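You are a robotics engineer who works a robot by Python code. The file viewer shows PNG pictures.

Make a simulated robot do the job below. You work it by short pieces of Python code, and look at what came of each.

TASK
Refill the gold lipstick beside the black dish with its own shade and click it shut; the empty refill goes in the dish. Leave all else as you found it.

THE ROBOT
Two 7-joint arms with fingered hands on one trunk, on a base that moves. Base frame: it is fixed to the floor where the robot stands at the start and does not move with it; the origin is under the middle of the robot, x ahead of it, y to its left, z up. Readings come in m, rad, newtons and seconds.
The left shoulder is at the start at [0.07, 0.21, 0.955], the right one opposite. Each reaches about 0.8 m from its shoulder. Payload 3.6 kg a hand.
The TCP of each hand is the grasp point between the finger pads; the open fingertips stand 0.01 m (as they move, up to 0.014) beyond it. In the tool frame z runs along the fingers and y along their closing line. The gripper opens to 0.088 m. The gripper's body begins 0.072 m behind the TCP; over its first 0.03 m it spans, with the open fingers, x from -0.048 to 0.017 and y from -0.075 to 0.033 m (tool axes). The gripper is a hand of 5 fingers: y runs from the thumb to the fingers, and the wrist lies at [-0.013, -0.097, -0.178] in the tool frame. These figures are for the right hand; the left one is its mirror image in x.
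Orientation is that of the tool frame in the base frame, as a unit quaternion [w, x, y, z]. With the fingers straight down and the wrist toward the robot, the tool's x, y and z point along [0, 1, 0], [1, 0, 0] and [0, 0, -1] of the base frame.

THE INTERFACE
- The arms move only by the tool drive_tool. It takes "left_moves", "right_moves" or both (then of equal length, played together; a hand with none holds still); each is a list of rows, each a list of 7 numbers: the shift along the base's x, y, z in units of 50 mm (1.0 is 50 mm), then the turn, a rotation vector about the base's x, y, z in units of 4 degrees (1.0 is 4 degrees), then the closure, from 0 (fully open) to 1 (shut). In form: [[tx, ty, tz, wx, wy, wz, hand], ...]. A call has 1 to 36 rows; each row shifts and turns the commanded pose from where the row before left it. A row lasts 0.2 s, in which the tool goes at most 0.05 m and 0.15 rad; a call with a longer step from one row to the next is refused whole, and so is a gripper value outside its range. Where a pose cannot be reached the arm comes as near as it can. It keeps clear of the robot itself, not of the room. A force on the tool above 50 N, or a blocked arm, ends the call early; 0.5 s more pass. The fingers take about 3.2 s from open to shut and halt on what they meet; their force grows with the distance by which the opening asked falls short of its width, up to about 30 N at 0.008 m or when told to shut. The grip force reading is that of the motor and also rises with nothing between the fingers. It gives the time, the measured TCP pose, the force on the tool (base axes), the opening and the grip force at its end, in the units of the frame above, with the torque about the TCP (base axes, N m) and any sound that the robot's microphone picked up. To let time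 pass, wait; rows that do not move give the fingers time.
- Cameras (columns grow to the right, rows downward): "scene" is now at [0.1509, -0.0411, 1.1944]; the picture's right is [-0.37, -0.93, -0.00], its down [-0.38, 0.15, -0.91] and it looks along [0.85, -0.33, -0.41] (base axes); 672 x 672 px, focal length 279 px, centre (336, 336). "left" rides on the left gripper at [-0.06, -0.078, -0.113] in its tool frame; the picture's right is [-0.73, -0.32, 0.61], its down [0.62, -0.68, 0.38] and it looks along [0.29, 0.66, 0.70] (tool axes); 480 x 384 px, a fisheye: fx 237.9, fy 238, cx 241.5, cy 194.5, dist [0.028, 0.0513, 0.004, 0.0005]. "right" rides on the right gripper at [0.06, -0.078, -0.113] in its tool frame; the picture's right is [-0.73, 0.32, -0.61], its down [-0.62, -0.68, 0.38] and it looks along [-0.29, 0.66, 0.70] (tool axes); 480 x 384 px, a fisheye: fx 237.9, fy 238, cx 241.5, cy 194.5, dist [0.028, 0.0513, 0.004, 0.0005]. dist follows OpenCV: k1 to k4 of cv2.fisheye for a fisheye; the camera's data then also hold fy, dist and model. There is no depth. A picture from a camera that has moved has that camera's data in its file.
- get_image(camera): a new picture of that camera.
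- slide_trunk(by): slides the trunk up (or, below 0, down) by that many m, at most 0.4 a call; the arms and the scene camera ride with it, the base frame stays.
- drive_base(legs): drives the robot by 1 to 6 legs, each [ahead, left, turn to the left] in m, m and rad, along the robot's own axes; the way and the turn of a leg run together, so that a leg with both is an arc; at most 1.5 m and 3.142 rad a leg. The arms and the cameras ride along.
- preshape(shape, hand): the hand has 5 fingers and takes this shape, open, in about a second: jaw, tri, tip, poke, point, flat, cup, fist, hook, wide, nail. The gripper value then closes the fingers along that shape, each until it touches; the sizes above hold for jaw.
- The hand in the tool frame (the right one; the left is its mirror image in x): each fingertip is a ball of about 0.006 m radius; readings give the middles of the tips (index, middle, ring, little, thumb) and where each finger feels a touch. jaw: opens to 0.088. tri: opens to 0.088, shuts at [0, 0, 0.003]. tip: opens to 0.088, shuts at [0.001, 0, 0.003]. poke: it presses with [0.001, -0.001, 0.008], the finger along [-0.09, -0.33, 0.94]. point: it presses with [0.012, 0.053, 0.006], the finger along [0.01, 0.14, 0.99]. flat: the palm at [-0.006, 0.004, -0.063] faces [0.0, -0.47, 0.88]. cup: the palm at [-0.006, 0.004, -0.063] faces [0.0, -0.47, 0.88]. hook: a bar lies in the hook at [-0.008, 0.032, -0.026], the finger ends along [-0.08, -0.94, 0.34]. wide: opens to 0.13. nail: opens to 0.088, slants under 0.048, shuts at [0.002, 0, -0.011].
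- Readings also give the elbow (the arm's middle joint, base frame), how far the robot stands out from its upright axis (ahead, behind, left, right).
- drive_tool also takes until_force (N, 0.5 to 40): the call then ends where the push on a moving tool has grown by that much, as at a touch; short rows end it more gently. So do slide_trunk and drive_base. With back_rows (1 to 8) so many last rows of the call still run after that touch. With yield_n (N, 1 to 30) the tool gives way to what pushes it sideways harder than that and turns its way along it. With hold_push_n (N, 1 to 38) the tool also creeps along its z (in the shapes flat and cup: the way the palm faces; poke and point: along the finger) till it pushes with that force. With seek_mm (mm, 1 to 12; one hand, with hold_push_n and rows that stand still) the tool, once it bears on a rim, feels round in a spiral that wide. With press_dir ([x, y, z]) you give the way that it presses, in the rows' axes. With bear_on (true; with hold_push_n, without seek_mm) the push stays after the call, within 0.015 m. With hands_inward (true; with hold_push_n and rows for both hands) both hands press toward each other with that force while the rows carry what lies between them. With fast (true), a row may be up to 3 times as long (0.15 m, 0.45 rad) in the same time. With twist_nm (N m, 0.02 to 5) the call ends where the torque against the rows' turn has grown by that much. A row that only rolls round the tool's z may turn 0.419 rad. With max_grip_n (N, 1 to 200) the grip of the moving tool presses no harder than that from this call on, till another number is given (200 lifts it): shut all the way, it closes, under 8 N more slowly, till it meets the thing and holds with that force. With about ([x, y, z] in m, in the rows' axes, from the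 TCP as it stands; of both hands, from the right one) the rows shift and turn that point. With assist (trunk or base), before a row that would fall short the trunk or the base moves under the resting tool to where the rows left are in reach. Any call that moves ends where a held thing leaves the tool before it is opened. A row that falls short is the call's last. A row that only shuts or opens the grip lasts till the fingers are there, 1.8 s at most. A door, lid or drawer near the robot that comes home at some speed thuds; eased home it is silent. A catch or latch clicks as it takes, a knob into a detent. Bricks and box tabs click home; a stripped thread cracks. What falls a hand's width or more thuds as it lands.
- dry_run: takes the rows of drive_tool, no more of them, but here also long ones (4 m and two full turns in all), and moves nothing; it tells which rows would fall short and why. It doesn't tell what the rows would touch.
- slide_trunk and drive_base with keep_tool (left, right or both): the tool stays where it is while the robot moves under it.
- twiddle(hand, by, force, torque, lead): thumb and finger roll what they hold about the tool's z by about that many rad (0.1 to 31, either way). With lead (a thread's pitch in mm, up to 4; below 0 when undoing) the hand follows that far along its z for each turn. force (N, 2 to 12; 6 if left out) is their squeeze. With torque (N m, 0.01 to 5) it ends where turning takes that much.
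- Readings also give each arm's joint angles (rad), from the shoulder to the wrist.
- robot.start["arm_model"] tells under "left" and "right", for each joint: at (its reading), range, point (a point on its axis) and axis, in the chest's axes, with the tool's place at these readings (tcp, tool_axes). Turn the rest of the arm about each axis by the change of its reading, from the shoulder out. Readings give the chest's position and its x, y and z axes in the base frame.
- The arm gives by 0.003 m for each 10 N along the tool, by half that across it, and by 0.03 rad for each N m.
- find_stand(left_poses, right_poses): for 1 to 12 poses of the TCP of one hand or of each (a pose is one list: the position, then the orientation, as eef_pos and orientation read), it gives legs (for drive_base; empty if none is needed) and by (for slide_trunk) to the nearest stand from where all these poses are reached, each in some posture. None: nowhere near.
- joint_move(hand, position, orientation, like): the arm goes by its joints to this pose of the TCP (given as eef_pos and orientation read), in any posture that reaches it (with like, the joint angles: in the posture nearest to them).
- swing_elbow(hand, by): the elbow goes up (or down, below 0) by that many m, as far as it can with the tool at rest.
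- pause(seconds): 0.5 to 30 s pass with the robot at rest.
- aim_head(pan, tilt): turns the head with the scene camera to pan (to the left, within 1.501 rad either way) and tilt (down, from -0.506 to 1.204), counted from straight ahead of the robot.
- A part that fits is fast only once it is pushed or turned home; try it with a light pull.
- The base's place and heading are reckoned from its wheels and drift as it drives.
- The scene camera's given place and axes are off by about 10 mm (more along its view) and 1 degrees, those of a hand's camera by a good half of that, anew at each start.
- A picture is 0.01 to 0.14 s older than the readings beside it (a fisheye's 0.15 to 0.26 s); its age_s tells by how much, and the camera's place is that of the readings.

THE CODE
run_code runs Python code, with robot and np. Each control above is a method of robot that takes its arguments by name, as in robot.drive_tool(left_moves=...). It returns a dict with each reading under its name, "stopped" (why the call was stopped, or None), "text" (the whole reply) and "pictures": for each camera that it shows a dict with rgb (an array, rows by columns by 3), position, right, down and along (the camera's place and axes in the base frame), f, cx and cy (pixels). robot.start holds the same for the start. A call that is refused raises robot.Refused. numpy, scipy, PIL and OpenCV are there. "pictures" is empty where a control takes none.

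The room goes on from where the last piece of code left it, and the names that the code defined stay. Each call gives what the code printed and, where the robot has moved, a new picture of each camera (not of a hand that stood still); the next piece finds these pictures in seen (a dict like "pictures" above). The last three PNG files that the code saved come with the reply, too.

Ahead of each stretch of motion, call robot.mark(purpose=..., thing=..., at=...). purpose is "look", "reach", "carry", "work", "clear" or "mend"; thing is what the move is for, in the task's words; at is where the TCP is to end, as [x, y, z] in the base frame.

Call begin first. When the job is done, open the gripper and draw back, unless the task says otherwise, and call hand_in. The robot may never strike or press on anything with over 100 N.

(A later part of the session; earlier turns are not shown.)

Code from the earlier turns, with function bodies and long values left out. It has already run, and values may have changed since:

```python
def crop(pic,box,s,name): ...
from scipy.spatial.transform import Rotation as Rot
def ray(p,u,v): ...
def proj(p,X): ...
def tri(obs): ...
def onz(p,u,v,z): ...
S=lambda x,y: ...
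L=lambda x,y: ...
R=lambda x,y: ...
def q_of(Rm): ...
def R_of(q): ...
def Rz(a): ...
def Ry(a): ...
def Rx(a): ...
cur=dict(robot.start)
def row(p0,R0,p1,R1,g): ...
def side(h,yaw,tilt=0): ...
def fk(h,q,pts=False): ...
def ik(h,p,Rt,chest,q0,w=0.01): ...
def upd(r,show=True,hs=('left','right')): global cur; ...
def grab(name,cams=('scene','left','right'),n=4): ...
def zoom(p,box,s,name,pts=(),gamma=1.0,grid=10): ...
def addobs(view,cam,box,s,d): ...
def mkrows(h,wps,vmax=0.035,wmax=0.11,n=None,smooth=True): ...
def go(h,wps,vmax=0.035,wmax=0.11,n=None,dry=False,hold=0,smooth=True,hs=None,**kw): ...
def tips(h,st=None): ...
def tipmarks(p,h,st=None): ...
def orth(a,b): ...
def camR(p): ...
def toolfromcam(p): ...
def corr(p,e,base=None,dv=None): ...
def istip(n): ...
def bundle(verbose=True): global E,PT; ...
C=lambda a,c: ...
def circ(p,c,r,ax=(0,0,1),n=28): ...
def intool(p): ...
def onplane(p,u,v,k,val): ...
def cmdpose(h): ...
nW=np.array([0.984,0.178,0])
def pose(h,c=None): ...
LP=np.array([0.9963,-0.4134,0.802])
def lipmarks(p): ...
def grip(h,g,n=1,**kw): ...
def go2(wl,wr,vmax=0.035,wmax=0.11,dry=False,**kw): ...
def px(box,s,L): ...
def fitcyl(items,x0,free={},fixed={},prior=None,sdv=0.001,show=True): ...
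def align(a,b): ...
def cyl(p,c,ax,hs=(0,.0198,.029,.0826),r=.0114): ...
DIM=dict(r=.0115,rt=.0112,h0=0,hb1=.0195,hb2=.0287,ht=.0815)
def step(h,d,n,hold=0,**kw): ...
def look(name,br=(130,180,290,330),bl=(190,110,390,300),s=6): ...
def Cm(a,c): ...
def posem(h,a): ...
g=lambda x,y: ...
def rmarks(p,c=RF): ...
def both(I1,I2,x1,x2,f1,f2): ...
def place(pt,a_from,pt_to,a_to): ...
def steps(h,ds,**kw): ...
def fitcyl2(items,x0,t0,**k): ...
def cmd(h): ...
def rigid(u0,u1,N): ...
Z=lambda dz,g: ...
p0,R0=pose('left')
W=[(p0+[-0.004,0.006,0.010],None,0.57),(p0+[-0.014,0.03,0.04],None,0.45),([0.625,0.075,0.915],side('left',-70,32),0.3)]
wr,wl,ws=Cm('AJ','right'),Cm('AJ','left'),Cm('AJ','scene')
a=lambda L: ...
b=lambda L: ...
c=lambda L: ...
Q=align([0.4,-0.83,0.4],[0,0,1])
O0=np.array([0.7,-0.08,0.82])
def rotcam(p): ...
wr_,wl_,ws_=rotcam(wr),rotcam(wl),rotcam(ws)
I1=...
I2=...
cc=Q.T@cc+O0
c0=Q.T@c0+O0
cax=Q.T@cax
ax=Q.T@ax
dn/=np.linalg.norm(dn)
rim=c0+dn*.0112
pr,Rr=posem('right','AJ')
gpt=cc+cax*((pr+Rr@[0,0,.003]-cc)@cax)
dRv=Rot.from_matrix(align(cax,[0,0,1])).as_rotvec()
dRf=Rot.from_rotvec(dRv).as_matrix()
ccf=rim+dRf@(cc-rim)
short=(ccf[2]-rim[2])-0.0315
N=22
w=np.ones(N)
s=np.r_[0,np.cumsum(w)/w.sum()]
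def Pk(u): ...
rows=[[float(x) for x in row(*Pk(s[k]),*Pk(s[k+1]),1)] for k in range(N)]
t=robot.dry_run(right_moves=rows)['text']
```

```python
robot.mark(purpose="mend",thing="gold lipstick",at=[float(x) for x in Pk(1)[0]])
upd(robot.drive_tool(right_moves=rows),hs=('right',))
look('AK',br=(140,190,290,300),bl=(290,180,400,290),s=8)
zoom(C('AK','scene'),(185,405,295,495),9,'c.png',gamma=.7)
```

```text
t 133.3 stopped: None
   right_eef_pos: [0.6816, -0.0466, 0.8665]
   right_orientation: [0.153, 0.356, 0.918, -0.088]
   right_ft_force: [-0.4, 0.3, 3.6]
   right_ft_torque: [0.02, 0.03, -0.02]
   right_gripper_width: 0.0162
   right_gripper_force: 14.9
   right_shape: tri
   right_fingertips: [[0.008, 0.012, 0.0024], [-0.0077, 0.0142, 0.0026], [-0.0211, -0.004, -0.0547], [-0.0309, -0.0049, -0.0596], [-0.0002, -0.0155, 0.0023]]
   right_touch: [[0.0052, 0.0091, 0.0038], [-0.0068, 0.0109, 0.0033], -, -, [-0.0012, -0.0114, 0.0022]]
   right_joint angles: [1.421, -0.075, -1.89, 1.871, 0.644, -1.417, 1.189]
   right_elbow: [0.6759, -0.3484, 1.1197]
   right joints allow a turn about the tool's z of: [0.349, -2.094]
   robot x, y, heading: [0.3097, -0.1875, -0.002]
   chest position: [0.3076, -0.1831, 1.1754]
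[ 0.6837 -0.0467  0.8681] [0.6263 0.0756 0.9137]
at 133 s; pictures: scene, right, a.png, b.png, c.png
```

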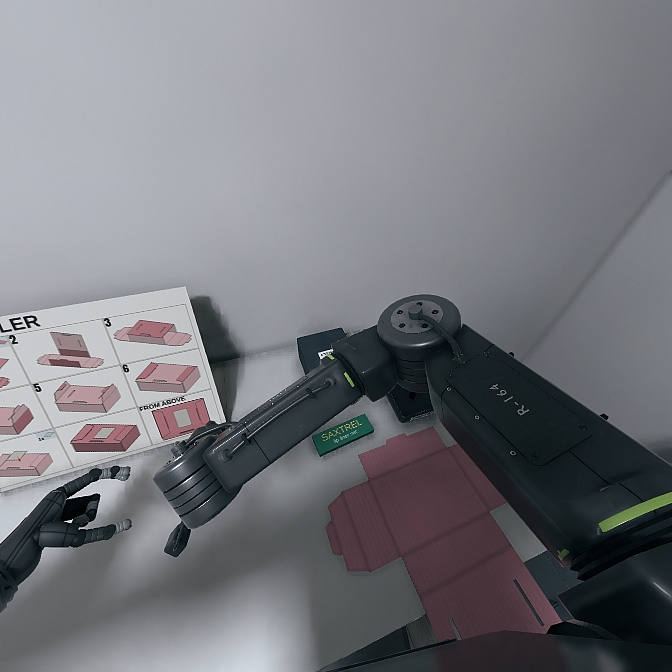

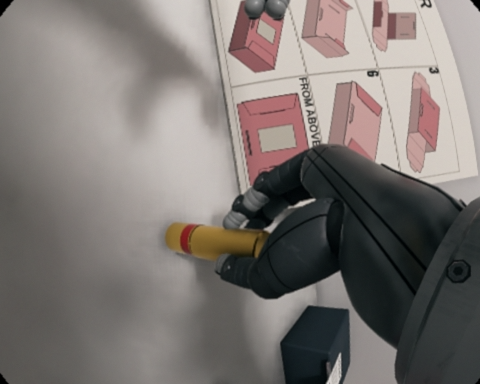

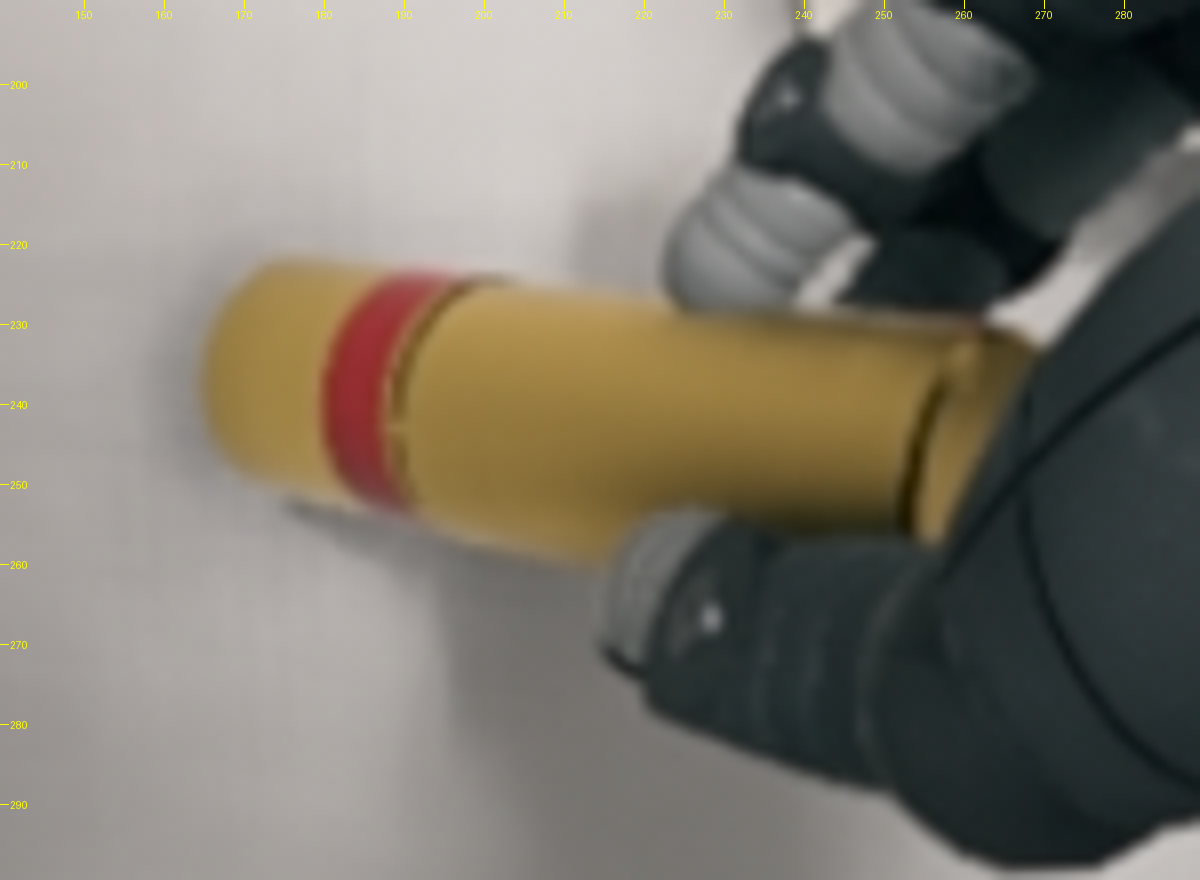

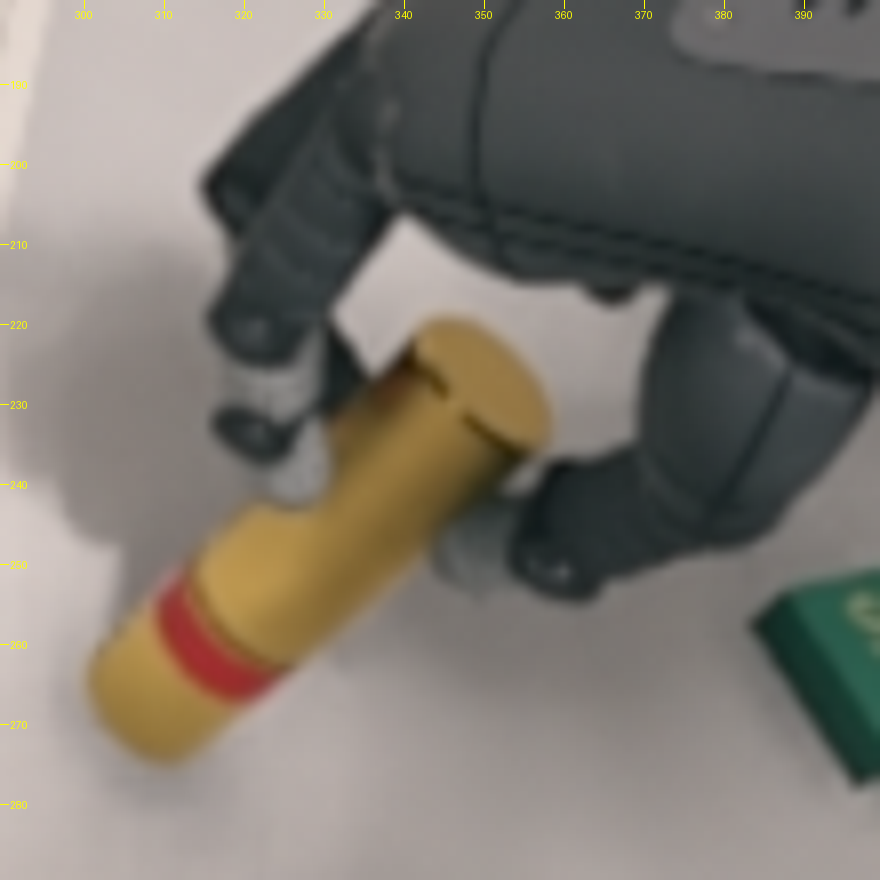

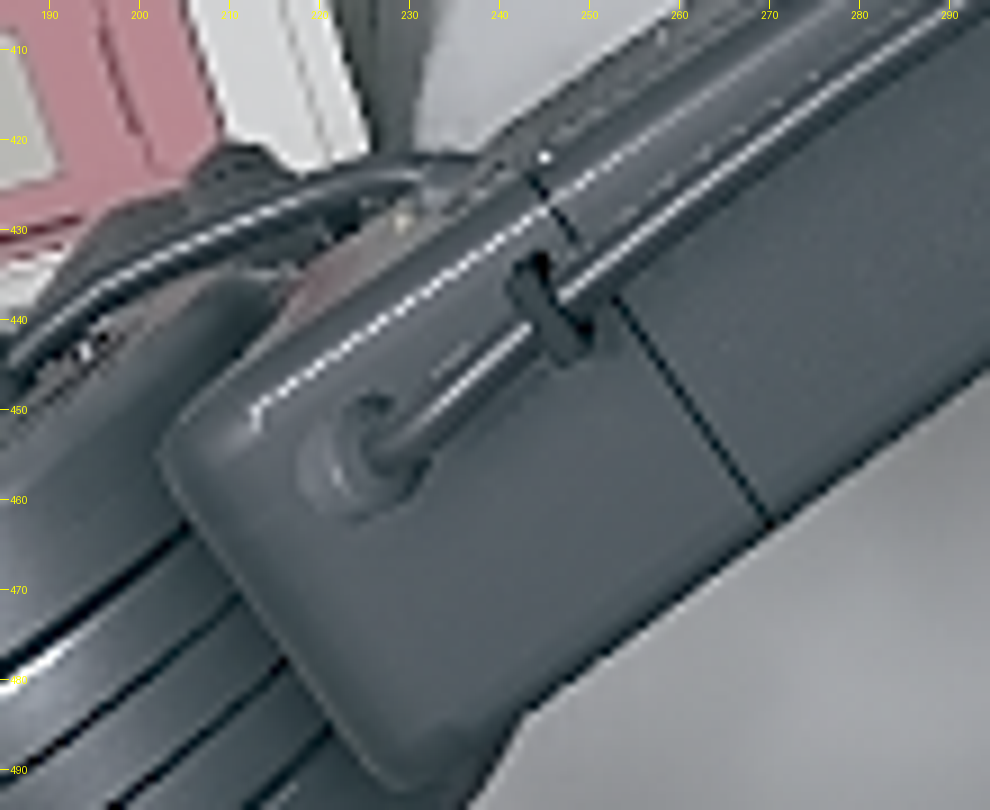

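```python
wr,wl=Cm('AK','right'),Cm('AK','left');a=lambda L:px((140,190),8,L);b=lambda L:px((290,180),8,L)
c0,ax,D=fitcyl([(wr,'side','r',0,a([(340,261),(430,268),(560,284),(640,294),(820,308),(940,320),(300,492),(440,532),(560,561)])),(wr,'ring','rt','h0',a([(200,390),(220,310),(270,262),(222,455)])),(wr,'ring','r','hb1',a([(320,400),(338,330),(380,283),(340,475)])),
 (wl,'axis',0,'ht',b([(482,383)])),(wl,'side','r',0,b([(120,622),(220,523),(370,378),(220,731),(330,634),(400,568),(510,474)])),(wl,'ring','rt','h0',b([(87,685),(112,738),(165,768)]))],
 [0.687,-0.048,0.801],fixed=DIM,free=dict(ht=.083),sdv=.001)
print('tilt',np.degrees(np.arccos(ax[2])))
if ax[2]>0.997:
    robot.mark(purpose="work",thing="gold lipstick's cap",at=[0.683,-0.047,0.862])
    steps('right',[[0,0,-0.002]]*4,until_force=16)
    look('AL',br=(140,190,290,300),bl=(290,180,400,290),s=8)
```

```text
c [ 0.6855 -0.0426  0.8031] ax [-0.0101 -0.0905  0.9958] {'ht': 0.0819} dv [-0.0003  0.0012 -0.001 ] rms 0.28
[ 0.   0.3  0.1 -0.1  0.2  0.  -0.   0.5  0.5  0.2  0.4 -0.2 -0.2 -0.1 -0.1 -0.1  0.2 -0.1 -0.1  0.2  0.3 -0.2  0.1 -0.2 -0.5  0.   0.2 -0.1 -0.8 -0.1  0.5
 -0.4]
tilt 5.224664635160095
at 133 s; pictures: none, as the robot has not moved
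```

```python
pr,Rr=posem('right','AK');dn=np.array([0,0,-1.])+ax*ax[2];dn/=np.linalg.norm(dn);rim=c0-D['dv']+dn*.0112
dR=align(ax,[0,0,1]);d=rim+dR@(pr-rim)-pr;p0,R0=pose('right');print(d)
W=[(p0+d,dR@R0,None)]
t=robot.dry_run(right_moves=mkrows('right',W,n=6))['text'];print(t)
if t.startswith('every'):
    go('right',W,n=6)
    look('AL',br=(140,190,290,300),bl=(290,180,400,290),s=8)
```

```text
[ 0.0007  0.0059 -0.001 ]
every row is in reach
right fingertips at the last pose, as now bent (base frame): [[0.687, -0.03, 0.857], [0.699, -0.037, 0.862], [0.684, -0.038, 0.923], [0.689, -0.043, 0.93], [0.673, -0.053, 0.864]]
t 135.0 stopped: None
   right_eef_pos: [0.6833, -0.0414, 0.8659]
   right_orientation: [0.162, 0.347, 0.914, -0.132]
   right_ft_force: [0.1, 0.1, 1.8]
   right_ft_torque: [0.01, 0.01, -0.01]
   right_gripper_width: 0.0159
   right_gripper_force: 15.2
   right_shape: tri
   right_fingertips: [[0.008, 0.012, 0.0024], [-0.0077, 0.0142, 0.0026], [-0.0211, -0.004, -0.0547], [-0.0309, -0.0049, -0.0596], [-0.0002, -0.015, 0.0018]]
   right_touch: [[0.0046, 0.0093, 0.0045], [-0.0064, 0.011, 0.0024], -, -, [-0.0018, -0.0108, 0.0024]]
   right_joint angles: [1.475, -0.154, -1.918, 1.789, 0.763, -1.414, 1.154]
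   right_elbow: [0.6733, -0.3239, 1.1362]
   right joints allow a turn about the tool's z of: [0.349, -1.92]
   robot x, y, heading: [0.3097, -0.1876, -0.002]
   chest position: [0.3078, -0.1834, 1.1748]
[ 0.6838 -0.0409  0.8667] [0.6263 0.0754 0.9139]
at 136 s; pictures: scene, right, a.png, b.png
```

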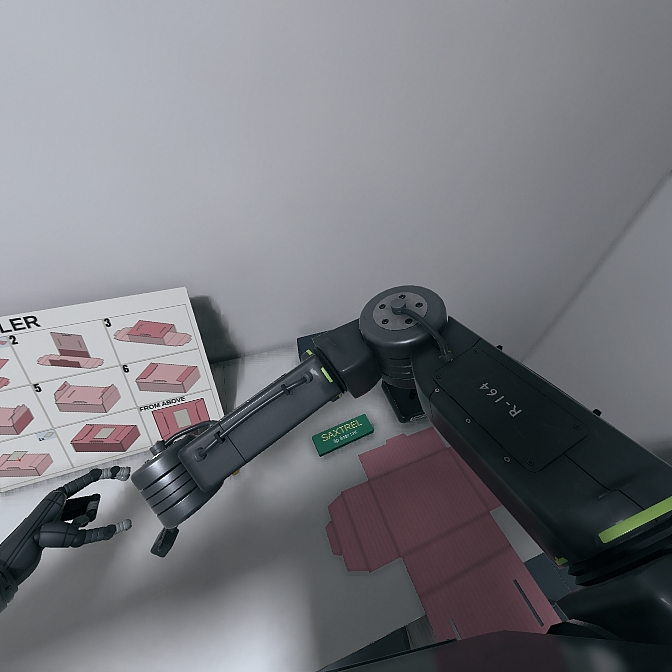

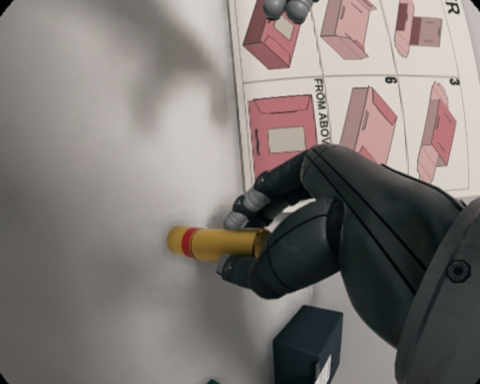

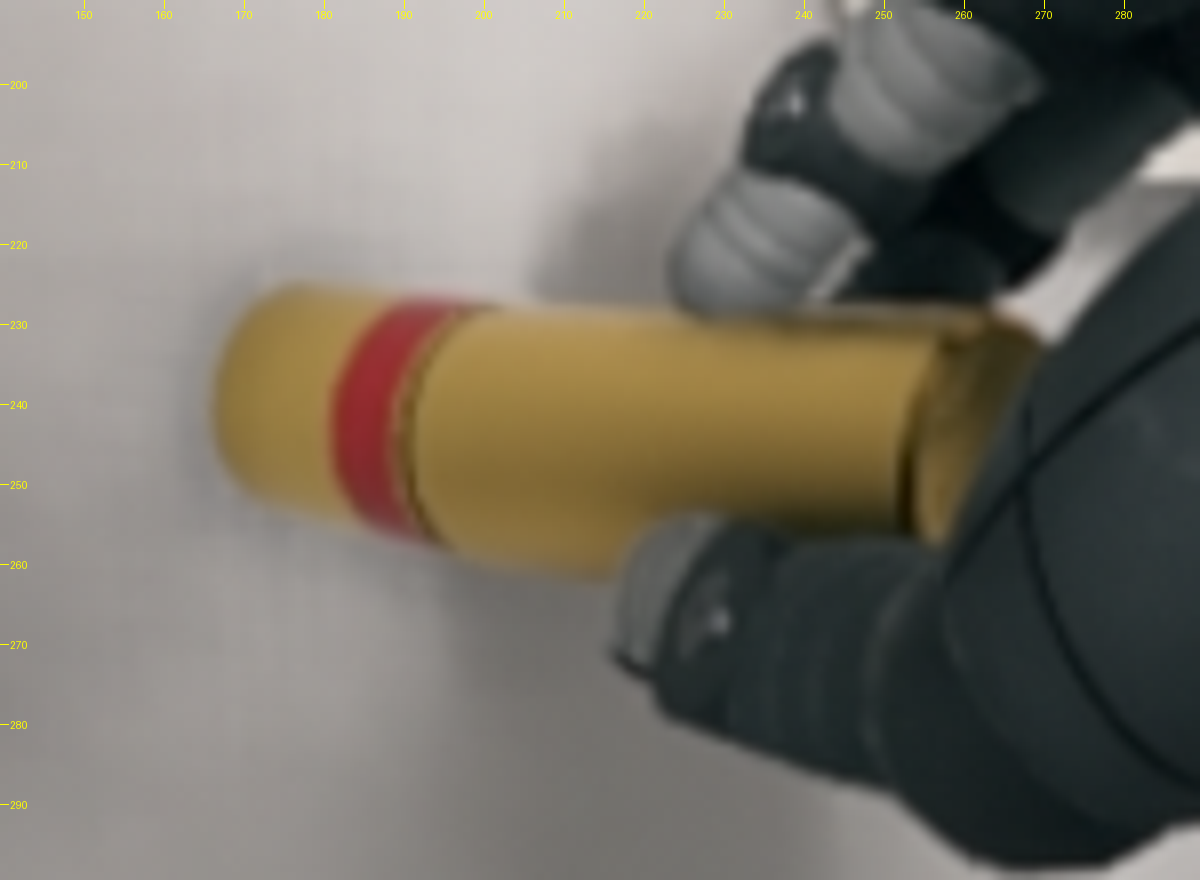

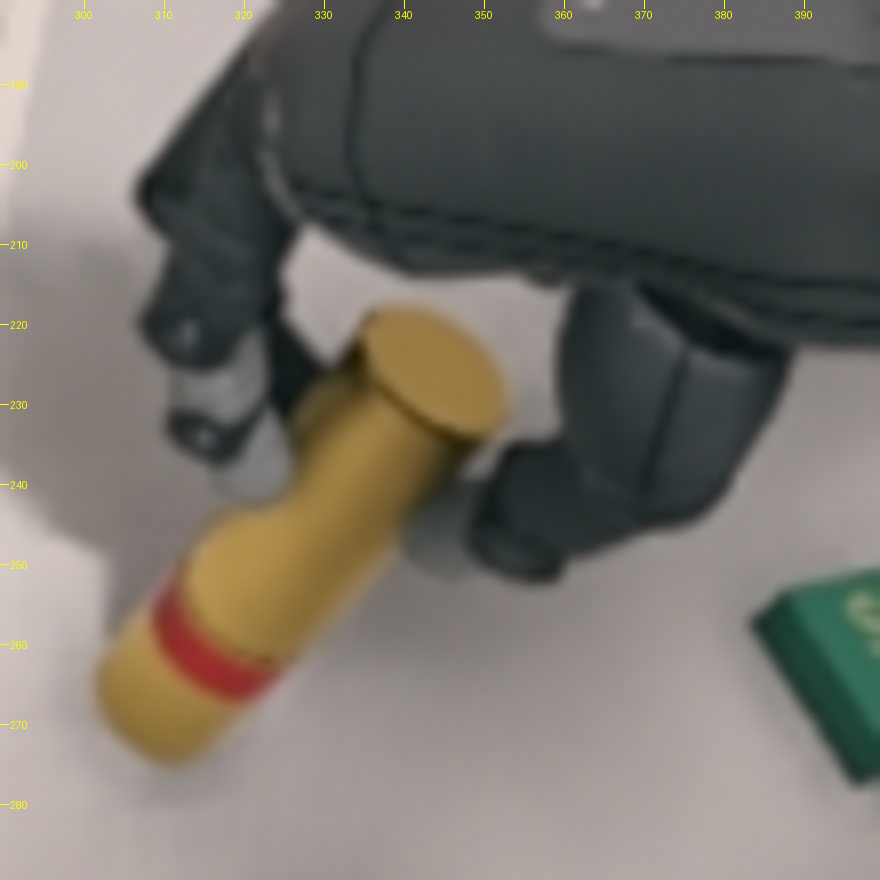

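```python
wr,wl=Cm('AL','right'),Cm('AL','left')
I1=[(wr,'side','r',0,a([(560,302),(640,303),(820,302),(940,302),(520,570),(590,579)])),(wr,'ring','r','h0',a([(414,440),(430,365),(470,316),(430,515)])),
 (wl,'axis',0,'L',b([(435,372)])),(wl,'side','r',0,b([(205,530),(320,378),(310,645),(380,560),(465,462)])),(wl,'ring','r','h0',b([(190,600),(220,637),(270,660)]))]
I2=[(wr,'side','r',0,a([(350,286),(430,294),(300,511),(400,538)])),(wr,'ring','rt','h0',a([(212,410),(230,330),(280,286),(235,475)])),(wr,'ring','r','hb1',a([(329,425),(347,355),(390,308),(350,500)])),
 (wl,'side','r',0,b([(120,634),(165,582),(220,735),(265,693)])),(wl,'ring','rt','h0',b([(93,690),(118,740),(170,768)])),(wl,'ring','r','hb1',b([(152,630),(180,675),(230,704)]))]
(cc,cax,D1),(c0,ax,D2),dv=both(I1,I2,[0.686,-0.042,0.834],[0.686,-0.042,0.802],dict(L=.051),{})
pr,Rr=posem('right','AL');gpt=cc+cax*.031;print('grasp',gpt,'case top',c0+ax*.034,'tcp',pr)
```

```text
dv [-0.0004  0.0011 -0.0018] [-0.0014  0.0002 -0.0011]
c [ 0.6866 -0.0457  0.8325] ax [-0.0358  0.0803  0.9961] {'L': 0.0527} dv [ 0.  0. -0.] rms 0.27
[ 0.4  0.2  0.1 -0.1  0.6  0.5  0.3  0.2 -0.2 -0.2 -0.3 -0.2  0.1 -0.   0.  -0.4 -0.4 -0.1  0.  -0.2  0.   0.  -0. ]
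c [ 0.6865 -0.0457  0.8015] ax [-0.017   0.0035  0.9998] {} dv [-0. -0. -0.] rms 0.18
[-0.2 -0.  -0.   0.   0.3  0.  -0.2  0.   0.   0.   0.1  0.2 -0.1  0.  -0.2  0.   0.1 -0.  -0.6 -0.1 -0.  -0.5 -0.  -0.  -0. ]
grasp [ 0.6855 -0.0433  0.8634] case top [ 0.6859 -0.0455  0.8355] tcp [ 0.6839 -0.0414  0.8673]
at 136 s; pictures: none, as the robot has not moved
```

```python
dR=align(cax,[-0.005,0.008,1]);d=(cc-dv)+dR@(pr-(cc-dv))-pr;p0,R0=pose('right');print(d)
robot.mark(purpose="work",thing="gold lipstick's cap",at=[0.685,-0.044,0.860])
rows=mkrows('right',[(p0+d,dR@R0,None)],n=4)+[[0,0,-0.002/.05,0,0,0,1]]*5
upd(robot.drive_tool(right_moves=rows,until_force=18),hs=('right',))
look('AM',br=(140,190,290,300),bl=(290,180,400,290),s=8)
```

```text
[ 0.001  -0.0024  0.0004]
t 139.4 stopped: None
   right_eef_pos: [0.6835, -0.0425, 0.8597]
   right_orientation: [0.138, 0.351, 0.92, -0.102]
   right_ft_force: [-1.1, 0.7, 12.3]
   right_ft_torque: [0.03, -0.05, -0.04]
   right_gripper_width: 0.0152
   right_gripper_force: 14.9
   right_shape: tri
   right_fingertips: [[0.0069, 0.0103, 0.0025], [-0.0066, 0.0135, 0.0029], [-0.0211, -0.004, -0.0547], [-0.0309, -0.0049, -0.0596], [-0.0002, -0.0148, 0.0021]]
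   right_touch: [[0.0049, 0.0063, 0.0045], [-0.0065, 0.0108, 0.0032], -, -, [-0.0008, -0.0118, 0.0022]]
   right_joint angles: [1.358, -0.072, -1.847, 1.819, 0.653, -1.415, 1.107]
   right_elbow: [0.6706, -0.3469, 1.1017]
   right joints allow a turn about the tool's z of: [0.524, -2.094]
   robot x, y, heading: [0.3097, -0.1875, -0.002]
   chest position: [0.3077, -0.1837, 1.1753]
   heard: snap
[ 0.6839 -0.0429  0.8607] [0.6259 0.0754 0.914 ]
at 139 s; pictures: scene, right, a.png, b.png
```

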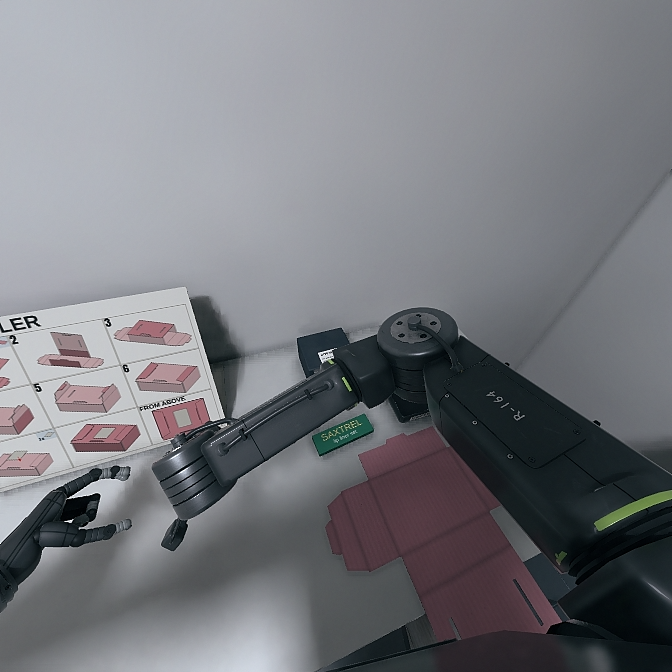

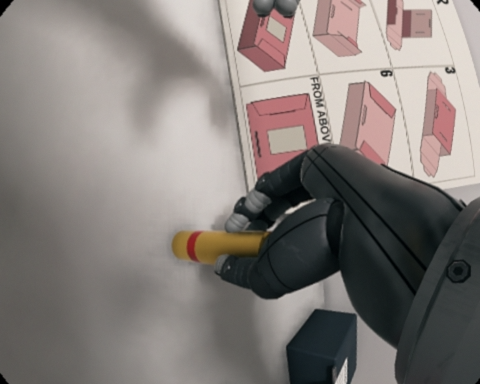

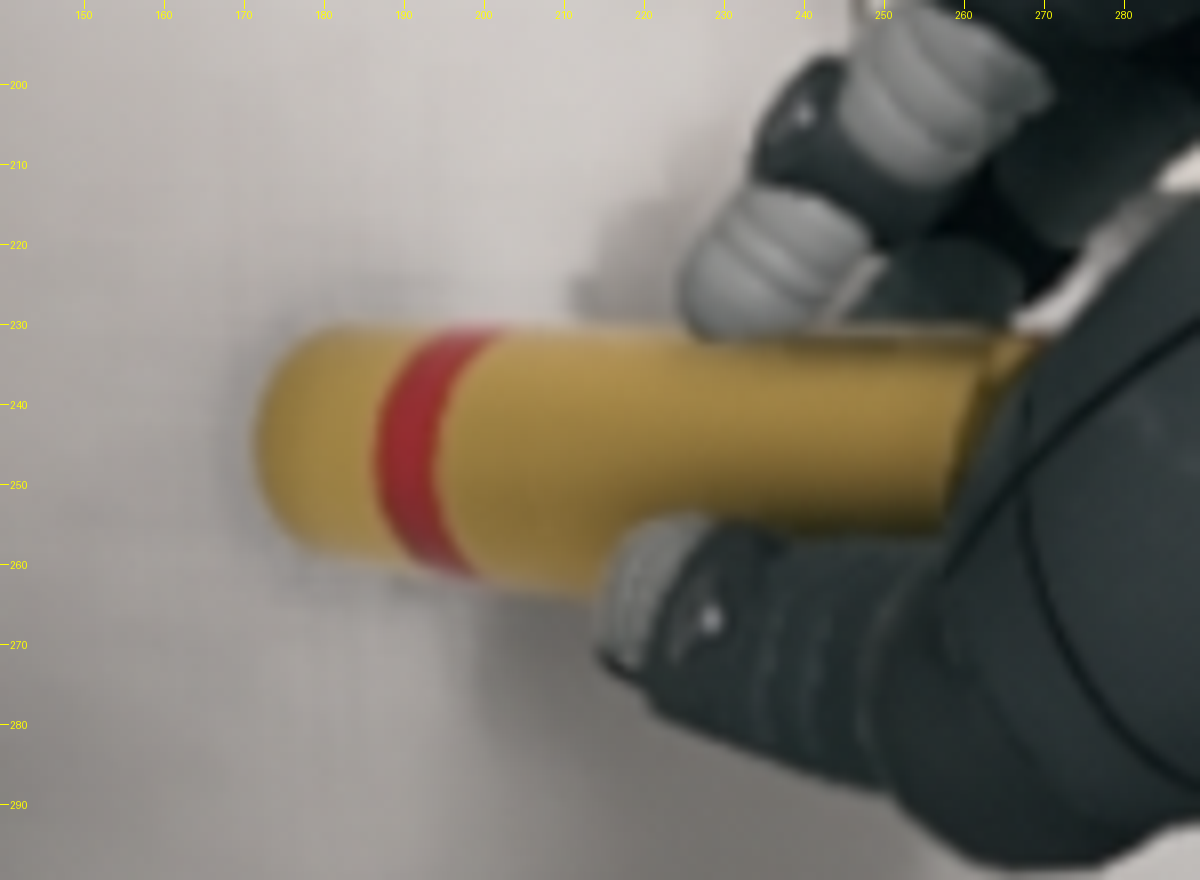

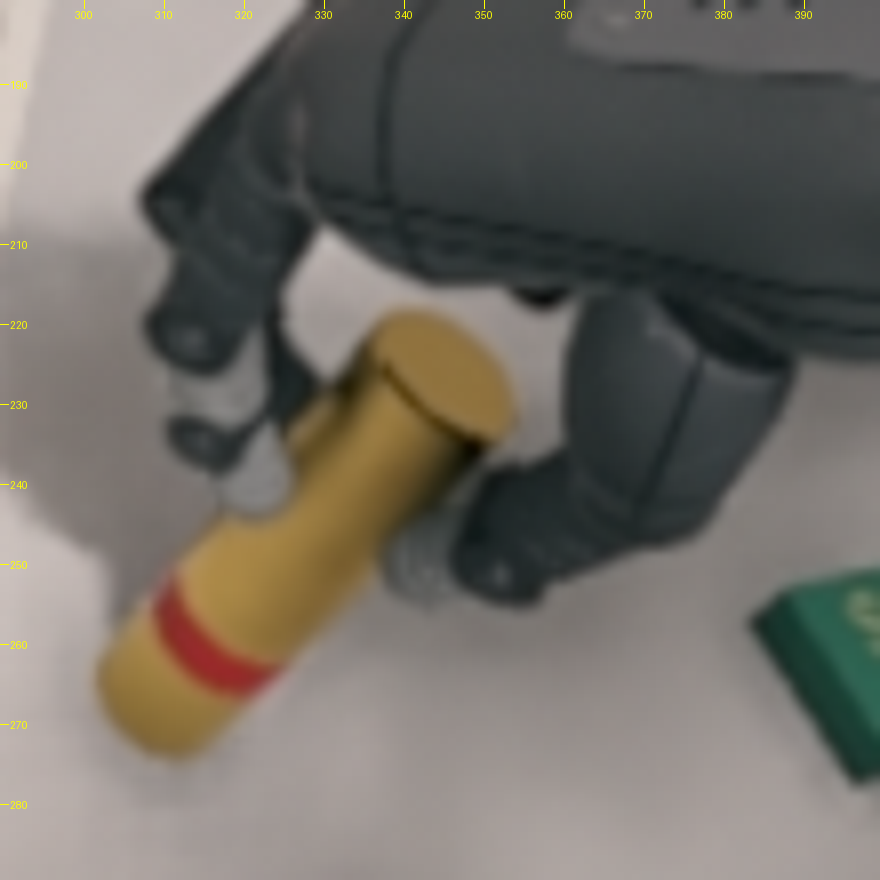

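```python
wr,wl=Cm('AM','right'),Cm('AM','left')
c0,ax,D=fitcyl([(wr,'side','r',0,a([(380,325),(520,326),(640,327),(860,327),(960,328),(340,557),(430,571),(560,591)])),(wr,'ring','rt','h0',a([(251,440),(270,370),(320,329),(275,525)])),(wr,'ring','r','hb1',a([(374,455),(390,385),(430,337),(392,535)])),(wr,'ring','r','hb2',a([(436,460),(450,390),(480,345),(452,540)])),
 (wl,'axis',0,'ht',b([(444,376)])),(wl,'side','r',0,b([(125,627),(200,540),(330,386),(230,724),(320,625),(370,566)])),(wl,'ring','rt','h0',b([(95,685),(120,734),(172,762)]))],
 [0.687,-0.046,0.801],fixed=DIM,free=dict(ht=.082),sdv=.001)
LS=c0-D['dv']*.5
pr,Rr=posem('right','AM');print('bottom in tool',Rr.T@(LS-pr),Rr.T@ax)
SPH=np.array([[-.0075,.043,-.028,.008],[-.0075,.034,-.01,.007],[.008,.034,-.03,.0085],[.007,.030,-.009,.007],[.009,.021,-.06,.011],[.06,-.078,-.113,.02],[-.024,.025,-.036,.009],[-.039,.019,-.043,.009],[-.039,.01,-.068,.011],[-.008,.024,-.058,.011],[-.013,-.045,-.11,.04],[-.013,-.097,-.178,.055]])
chest=np.array(cur['chest position'])
for dy in (-90,-60,-30,0,30,45,60,75,90):
    Rn=Rz(dy)@Rr;pn=LP+Rz(dy)@(pr-LS);ext=((SPH[:,:3]@Rn.T+pn-LP)@nW+SPH[:,3])
    q,e,_=ik('right',pn,Rn,chest,np.array([1.3,.7,-1.4,1.2,1.5,-.9,0]))
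    print(dy,ext.max().round(4),ext.argmax(),round(e,4),q)
```

```text
c [ 0.6889 -0.047   0.7993] ax [-0.0051  0.0072  1.    ] {'ht': 0.0821} dv [ 0.0006  0.0007 -0.0004] rms 0.31
[ 0.1  0.2  0.1  0.1 -0.1  0.2  0.1  0.1  0.3 -0.  -0.3 -0.4  0.6  0.5 -0.  -0.1  0.1 -0.1 -0.5 -0.5 -0.2 -0.1  0.  -0.1 -0.3 -0.  -0.5 -1.   0.1  0.1 -0.4
  0.2  0.3 -0.1]
bottom in tool [0.0141 0.0053 0.06  ] [-0.3179 -0.0879 -0.944 ]
-90 0.0577 5 0.105 [ 1.2862 -0.0435 -0.872   0.1956  0.1844 -1.3087  0.9445]
-60 0.0533 0 0.0 [ 1.3677  0.3183 -1.6556  0.8299  0.883  -1.1616  0.8327]
-30 0.0522 0 0.0 [ 1.2729  0.5096 -1.4696  1.0716  0.8709 -0.9637  0.3311]
0 0.0393 0 0.0 [ 1.1816  0.5818 -1.2828  1.0618  1.1964 -0.8403 -0.4768]
30 0.0334 7 0.0001 [ 1.1832  0.5152 -1.1692  0.7947  1.6427 -1.0009 -1.3988]
45 0.0286 7 0.0003 [ 1.2344  0.3754 -1.0818  0.4608  1.7223 -1.206  -1.8528]
60 0.0223 7 0.133 [ 1.282   0.2547 -0.8425  0.1953  1.5233 -1.373  -2.2161]
75 0.037 11 0.3055 [ 1.3412  0.2755 -1.4399  0.195   2.0763 -1.4137 -2.4399]
90 0.0621 11 0.472 [ 1.4444  0.2602 -2.3099  0.2477  2.8623 -1.4137 -2.6993]
at 139 s; pictures: none, as the robot has not moved
```

```python
bT=Rr.T@(LS-pr);bT=bT+Rr.T@[0,0,0.801-LS[2]];Rf=Rz(28)@Rr
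LF=np.array([LP[0],LP[1],0.801])-nW*0.008;tf=LF-Rf@bT;print(tf)
robot.mark(purpose="carry",thing="gold lipstick",at=[float(x) for x in tf])
steps('right',[[0,0,.003],[0,0,.006],[0,0,.009],[0,0,.009],[0,0,.005]])
look('AN',br=(140,190,290,300),bl=(290,160,400,280),s=7)
```

```text
[ 0.9823 -0.413   0.8611]
t 140.9 stopped: None
   left_eef_pos: [0.6256, 0.0762, 0.9138]
   left_orientation: [0.396, 0.501, 0.717, -0.28]
   left_ft_force: [0.2, 0.4, 0.6]
   left_ft_torque: [0.01, 0.0, 0.01]
   left_gripper_width: 0.0598
   left_gripper_force: 0.1
   left_shape: tri
   left_fingertips: [[-0.0081, 0.0362, 0.0029], [0.007, 0.0359, 0.0045], [0.0211, -0.0064, -0.0459], [0.0296, -0.0062, -0.0515], [-0.0003, -0.0372, 0.0021]]
   left_joint angles: [1.265, 1.916, -2.183, 2.435, 1.738, 0.269, 0.456]
   left_elbow: [0.296, 0.3216, 1.1797]
   right_eef_pos: [0.6831, -0.0452, 0.887]
   right_orientation: [0.138, 0.351, 0.92, -0.103]
   right_ft_force: [-0.9, 0.8, -0.2]
   right_ft_torque: [0.0, 0.01, -0.03]
   right_gripper_width: 0.0153
   right_gripper_force: 15.3
   right_shape: tri
   right_fingertips: [[0.0069, 0.0103, 0.0025], [-0.0073, 0.0153, 0.0028], [-0.0211, -0.004, -0.0547], [-0.0309, -0.0049, -0.0596], [-0.0008, -0.0152, 0.0024]]
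   right_touch: [[0.0037, 0.0083, 0.0041], [-0.0059, 0.0117, 0.0035], -, -, [-0.0023, -0.0106, 0.0026]]
   right_joint angles: [1.463, -0.075, -1.84, 1.864, 0.749, -1.414, 1.14]
   right_elbow: [0.678, -0.3467, 1.1349]
   right joints allow a turn about the tool's z of: [0.524, -2.094]
   robot x, y, heading: [0.3097, -0.1876, -0.002]
   chest position: [0.309, -0.1831, 1.1754]
[ 0.6843 -0.0439  0.8878] [0.6264 0.0753 0.9139]
at 141 s; pictures: scene, right, a.png, b.png
```

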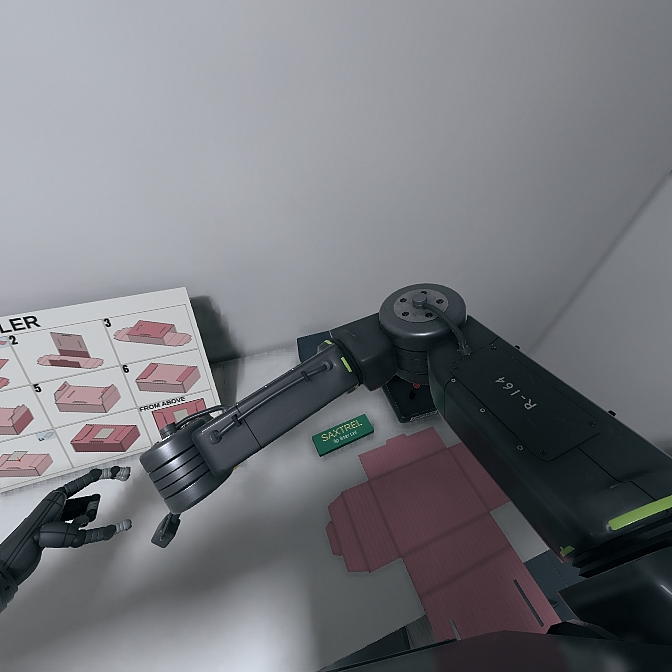

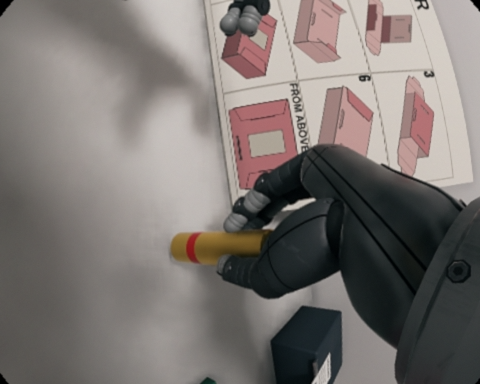

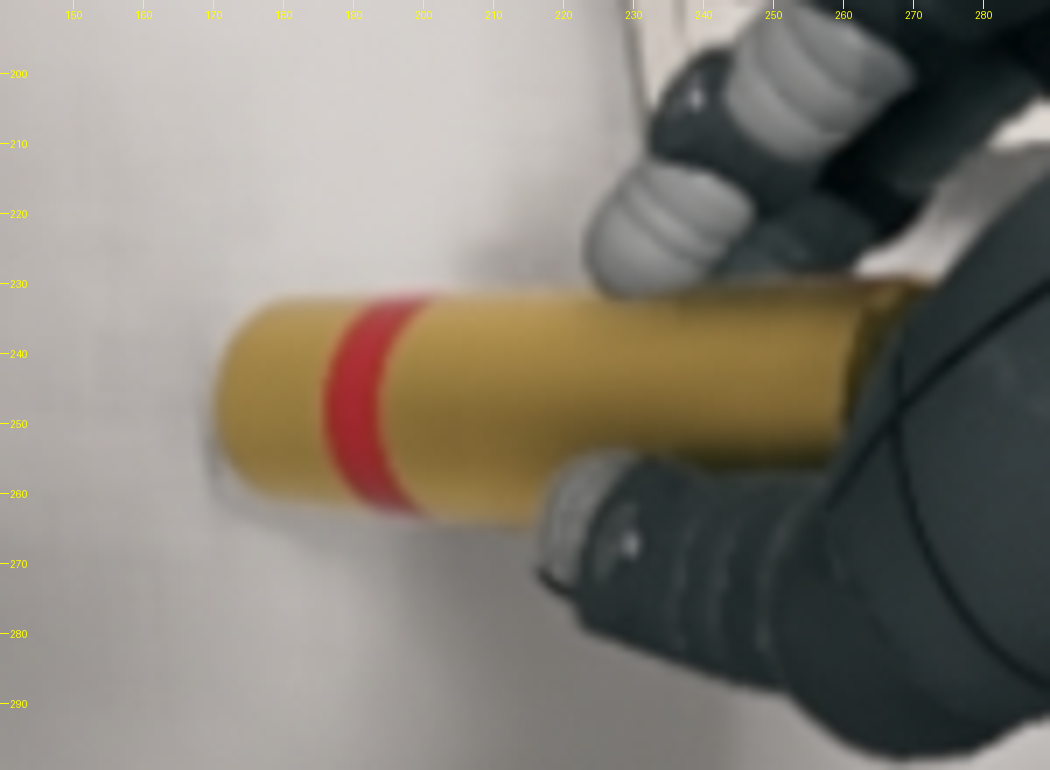

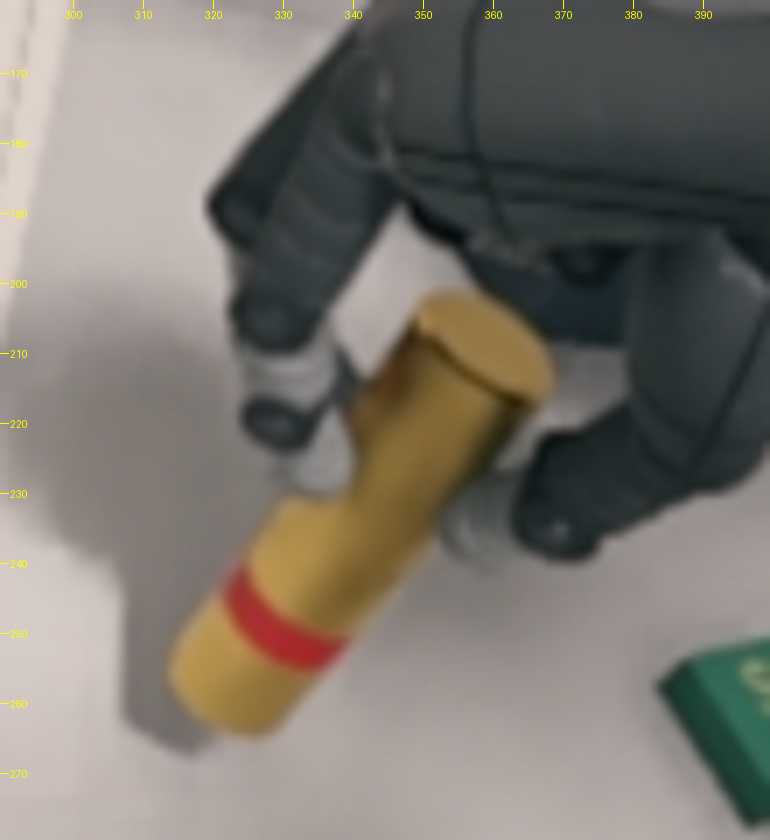

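```python
wr,wl=Cm('AN','right'),Cm('AN','left');a=lambda L:px((140,190),7,L);b=lambda L:px((290,160),7,L)
DIM['ht']=.082
c0,ax,D=fitcyl([(wr,'side','r',0,a([(330,297),(460,293),(560,290),(760,281),(850,277),(320,504),(440,517),(510,523)])),(wr,'ring','rt','h0',a([(215,405),(232,342),(275,301),(237,472)])),(wr,'ring','r','hb1',a([(323,410),(337,345),(370,304),(342,480)])),(wr,'ring','r','hb2',a([(377,412),(390,350),(418,308),(395,485)])),
 (wl,'axis',0,'ht',b([(485,348)])),(wl,'side','r',0,b([(195,627),(260,531),(385,355),(305,697),(380,600),(420,548),(515,432)])),(wl,'ring','rt','h0',b([(168,680),(198,722),(250,740)]))],
 [0.687,-0.046,0.828],fixed=DIM,sdv=.001)
pr,Rr=posem('right','AN');bT=Rr.T@(c0-D['dv']-pr);bA=Rr.T@ax;print(bT,bA)
Rf=Rz(28)@align(ax,[0,0,1])@Rr;tf=LF-Rf@bT;print(tf,'wall need',((SPH[:,:3]@Rf.T+tf-LP)@nW+SPH[:,3]).max())
p0,R0=pose('right')
W=[(p0+[0.02,-0.05,0.06],None,None),([0.83,-0.30,0.972],Rf,None),(tf+[-0.03,0,0.10],Rf,None),(tf+[-0.004,0,0.085],Rf,None),(tf+[-0.002,0,0.045],Rf,None)]
t=robot.dry_run(right_moves=mkrows('right',W+[(tf,Rf,None)],0.026))['text'];print(t)
if t.startswith('every'):
    go('right',W,vmax=0.026)
    look('AO',br=(140,190,290,300),bl=(360,130,460,220),s=7)
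    zoom(C('AO','scene'),(340,265,440,365),9,'c.png',gamma=.8)
```

```text
c [ 0.6874 -0.0504  0.8249] ax [0.0307 0.0421 0.9986] {} dv [-0.0005  0.0011 -0.0005] rms 0.36
[ 0.2  0.2  0.1  0.1 -0.   0.2  0.2  0.1  0.5  0.7 -0.4  0.   0.4  0.4 -0.1 -0.1 -0.3 -0.1 -0.4 -0.9 -0.4  0.2 -0.7  0.  -0.   0.3 -0.4 -0.6 -0.3 -0.4 -0.3
 -0.2 -0.2  0.5 -0.2]
[0.0135 0.0036 0.0618] [-0.3212 -0.043  -0.946 ]
[ 0.9814 -0.4139  0.864 ] wall need 0.024107297654440054
every row is in reach
right fingertips at the last pose, as now bent (base frame): [[0.979, -0.403, 0.857], [0.994, -0.402, 0.861], [0.984, -0.416, 0.921], [0.991, -0.419, 0.928], [0.98, -0.428, 0.861]]
t 146.5 stopped: None
   right_eef_pos: [0.9801, -0.4145, 0.907]
   right_orientation: [0.158, 0.123, 0.979, -0.043]
   right_ft_force: [1.1, 0.4, -1.3]
   right_ft_torque: [-0.02, 0.01, -0.01]
   right_gripper_width: 0.0153
   right_gripper_force: 14.7
   right_shape: tri
   right_fingertips: [[0.007, 0.0113, 0.002], [-0.0063, 0.0144, 0.0025], [-0.0211, -0.004, -0.0547], [-0.0309, -0.0049, -0.0596], [0.0, -0.0151, 0.0018]]
   right_touch: [[0.0056, 0.0076, 0.0047], [-0.0064, 0.0123, 0.003], -, -, [-0.0007, -0.0106, 0.0013]]
   right_joint angles: [1.477, 0.654, -1.726, 1.014, 2.075, -0.801, -1.302]
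   right_elbow: [0.6344, -0.5611, 1.1498]
   right joints allow a turn about the tool's z of: [0.349, -0.524]
   robot x, y, heading: [0.3097, -0.1875, -0.002]
   chest position: [0.3086, -0.1859, 1.1752]
[ 0.981  -0.4144  0.908 ] [0.6259 0.0754 0.9142]
at 147 s; pictures: scene, right, a.png, b.png, c.png
```

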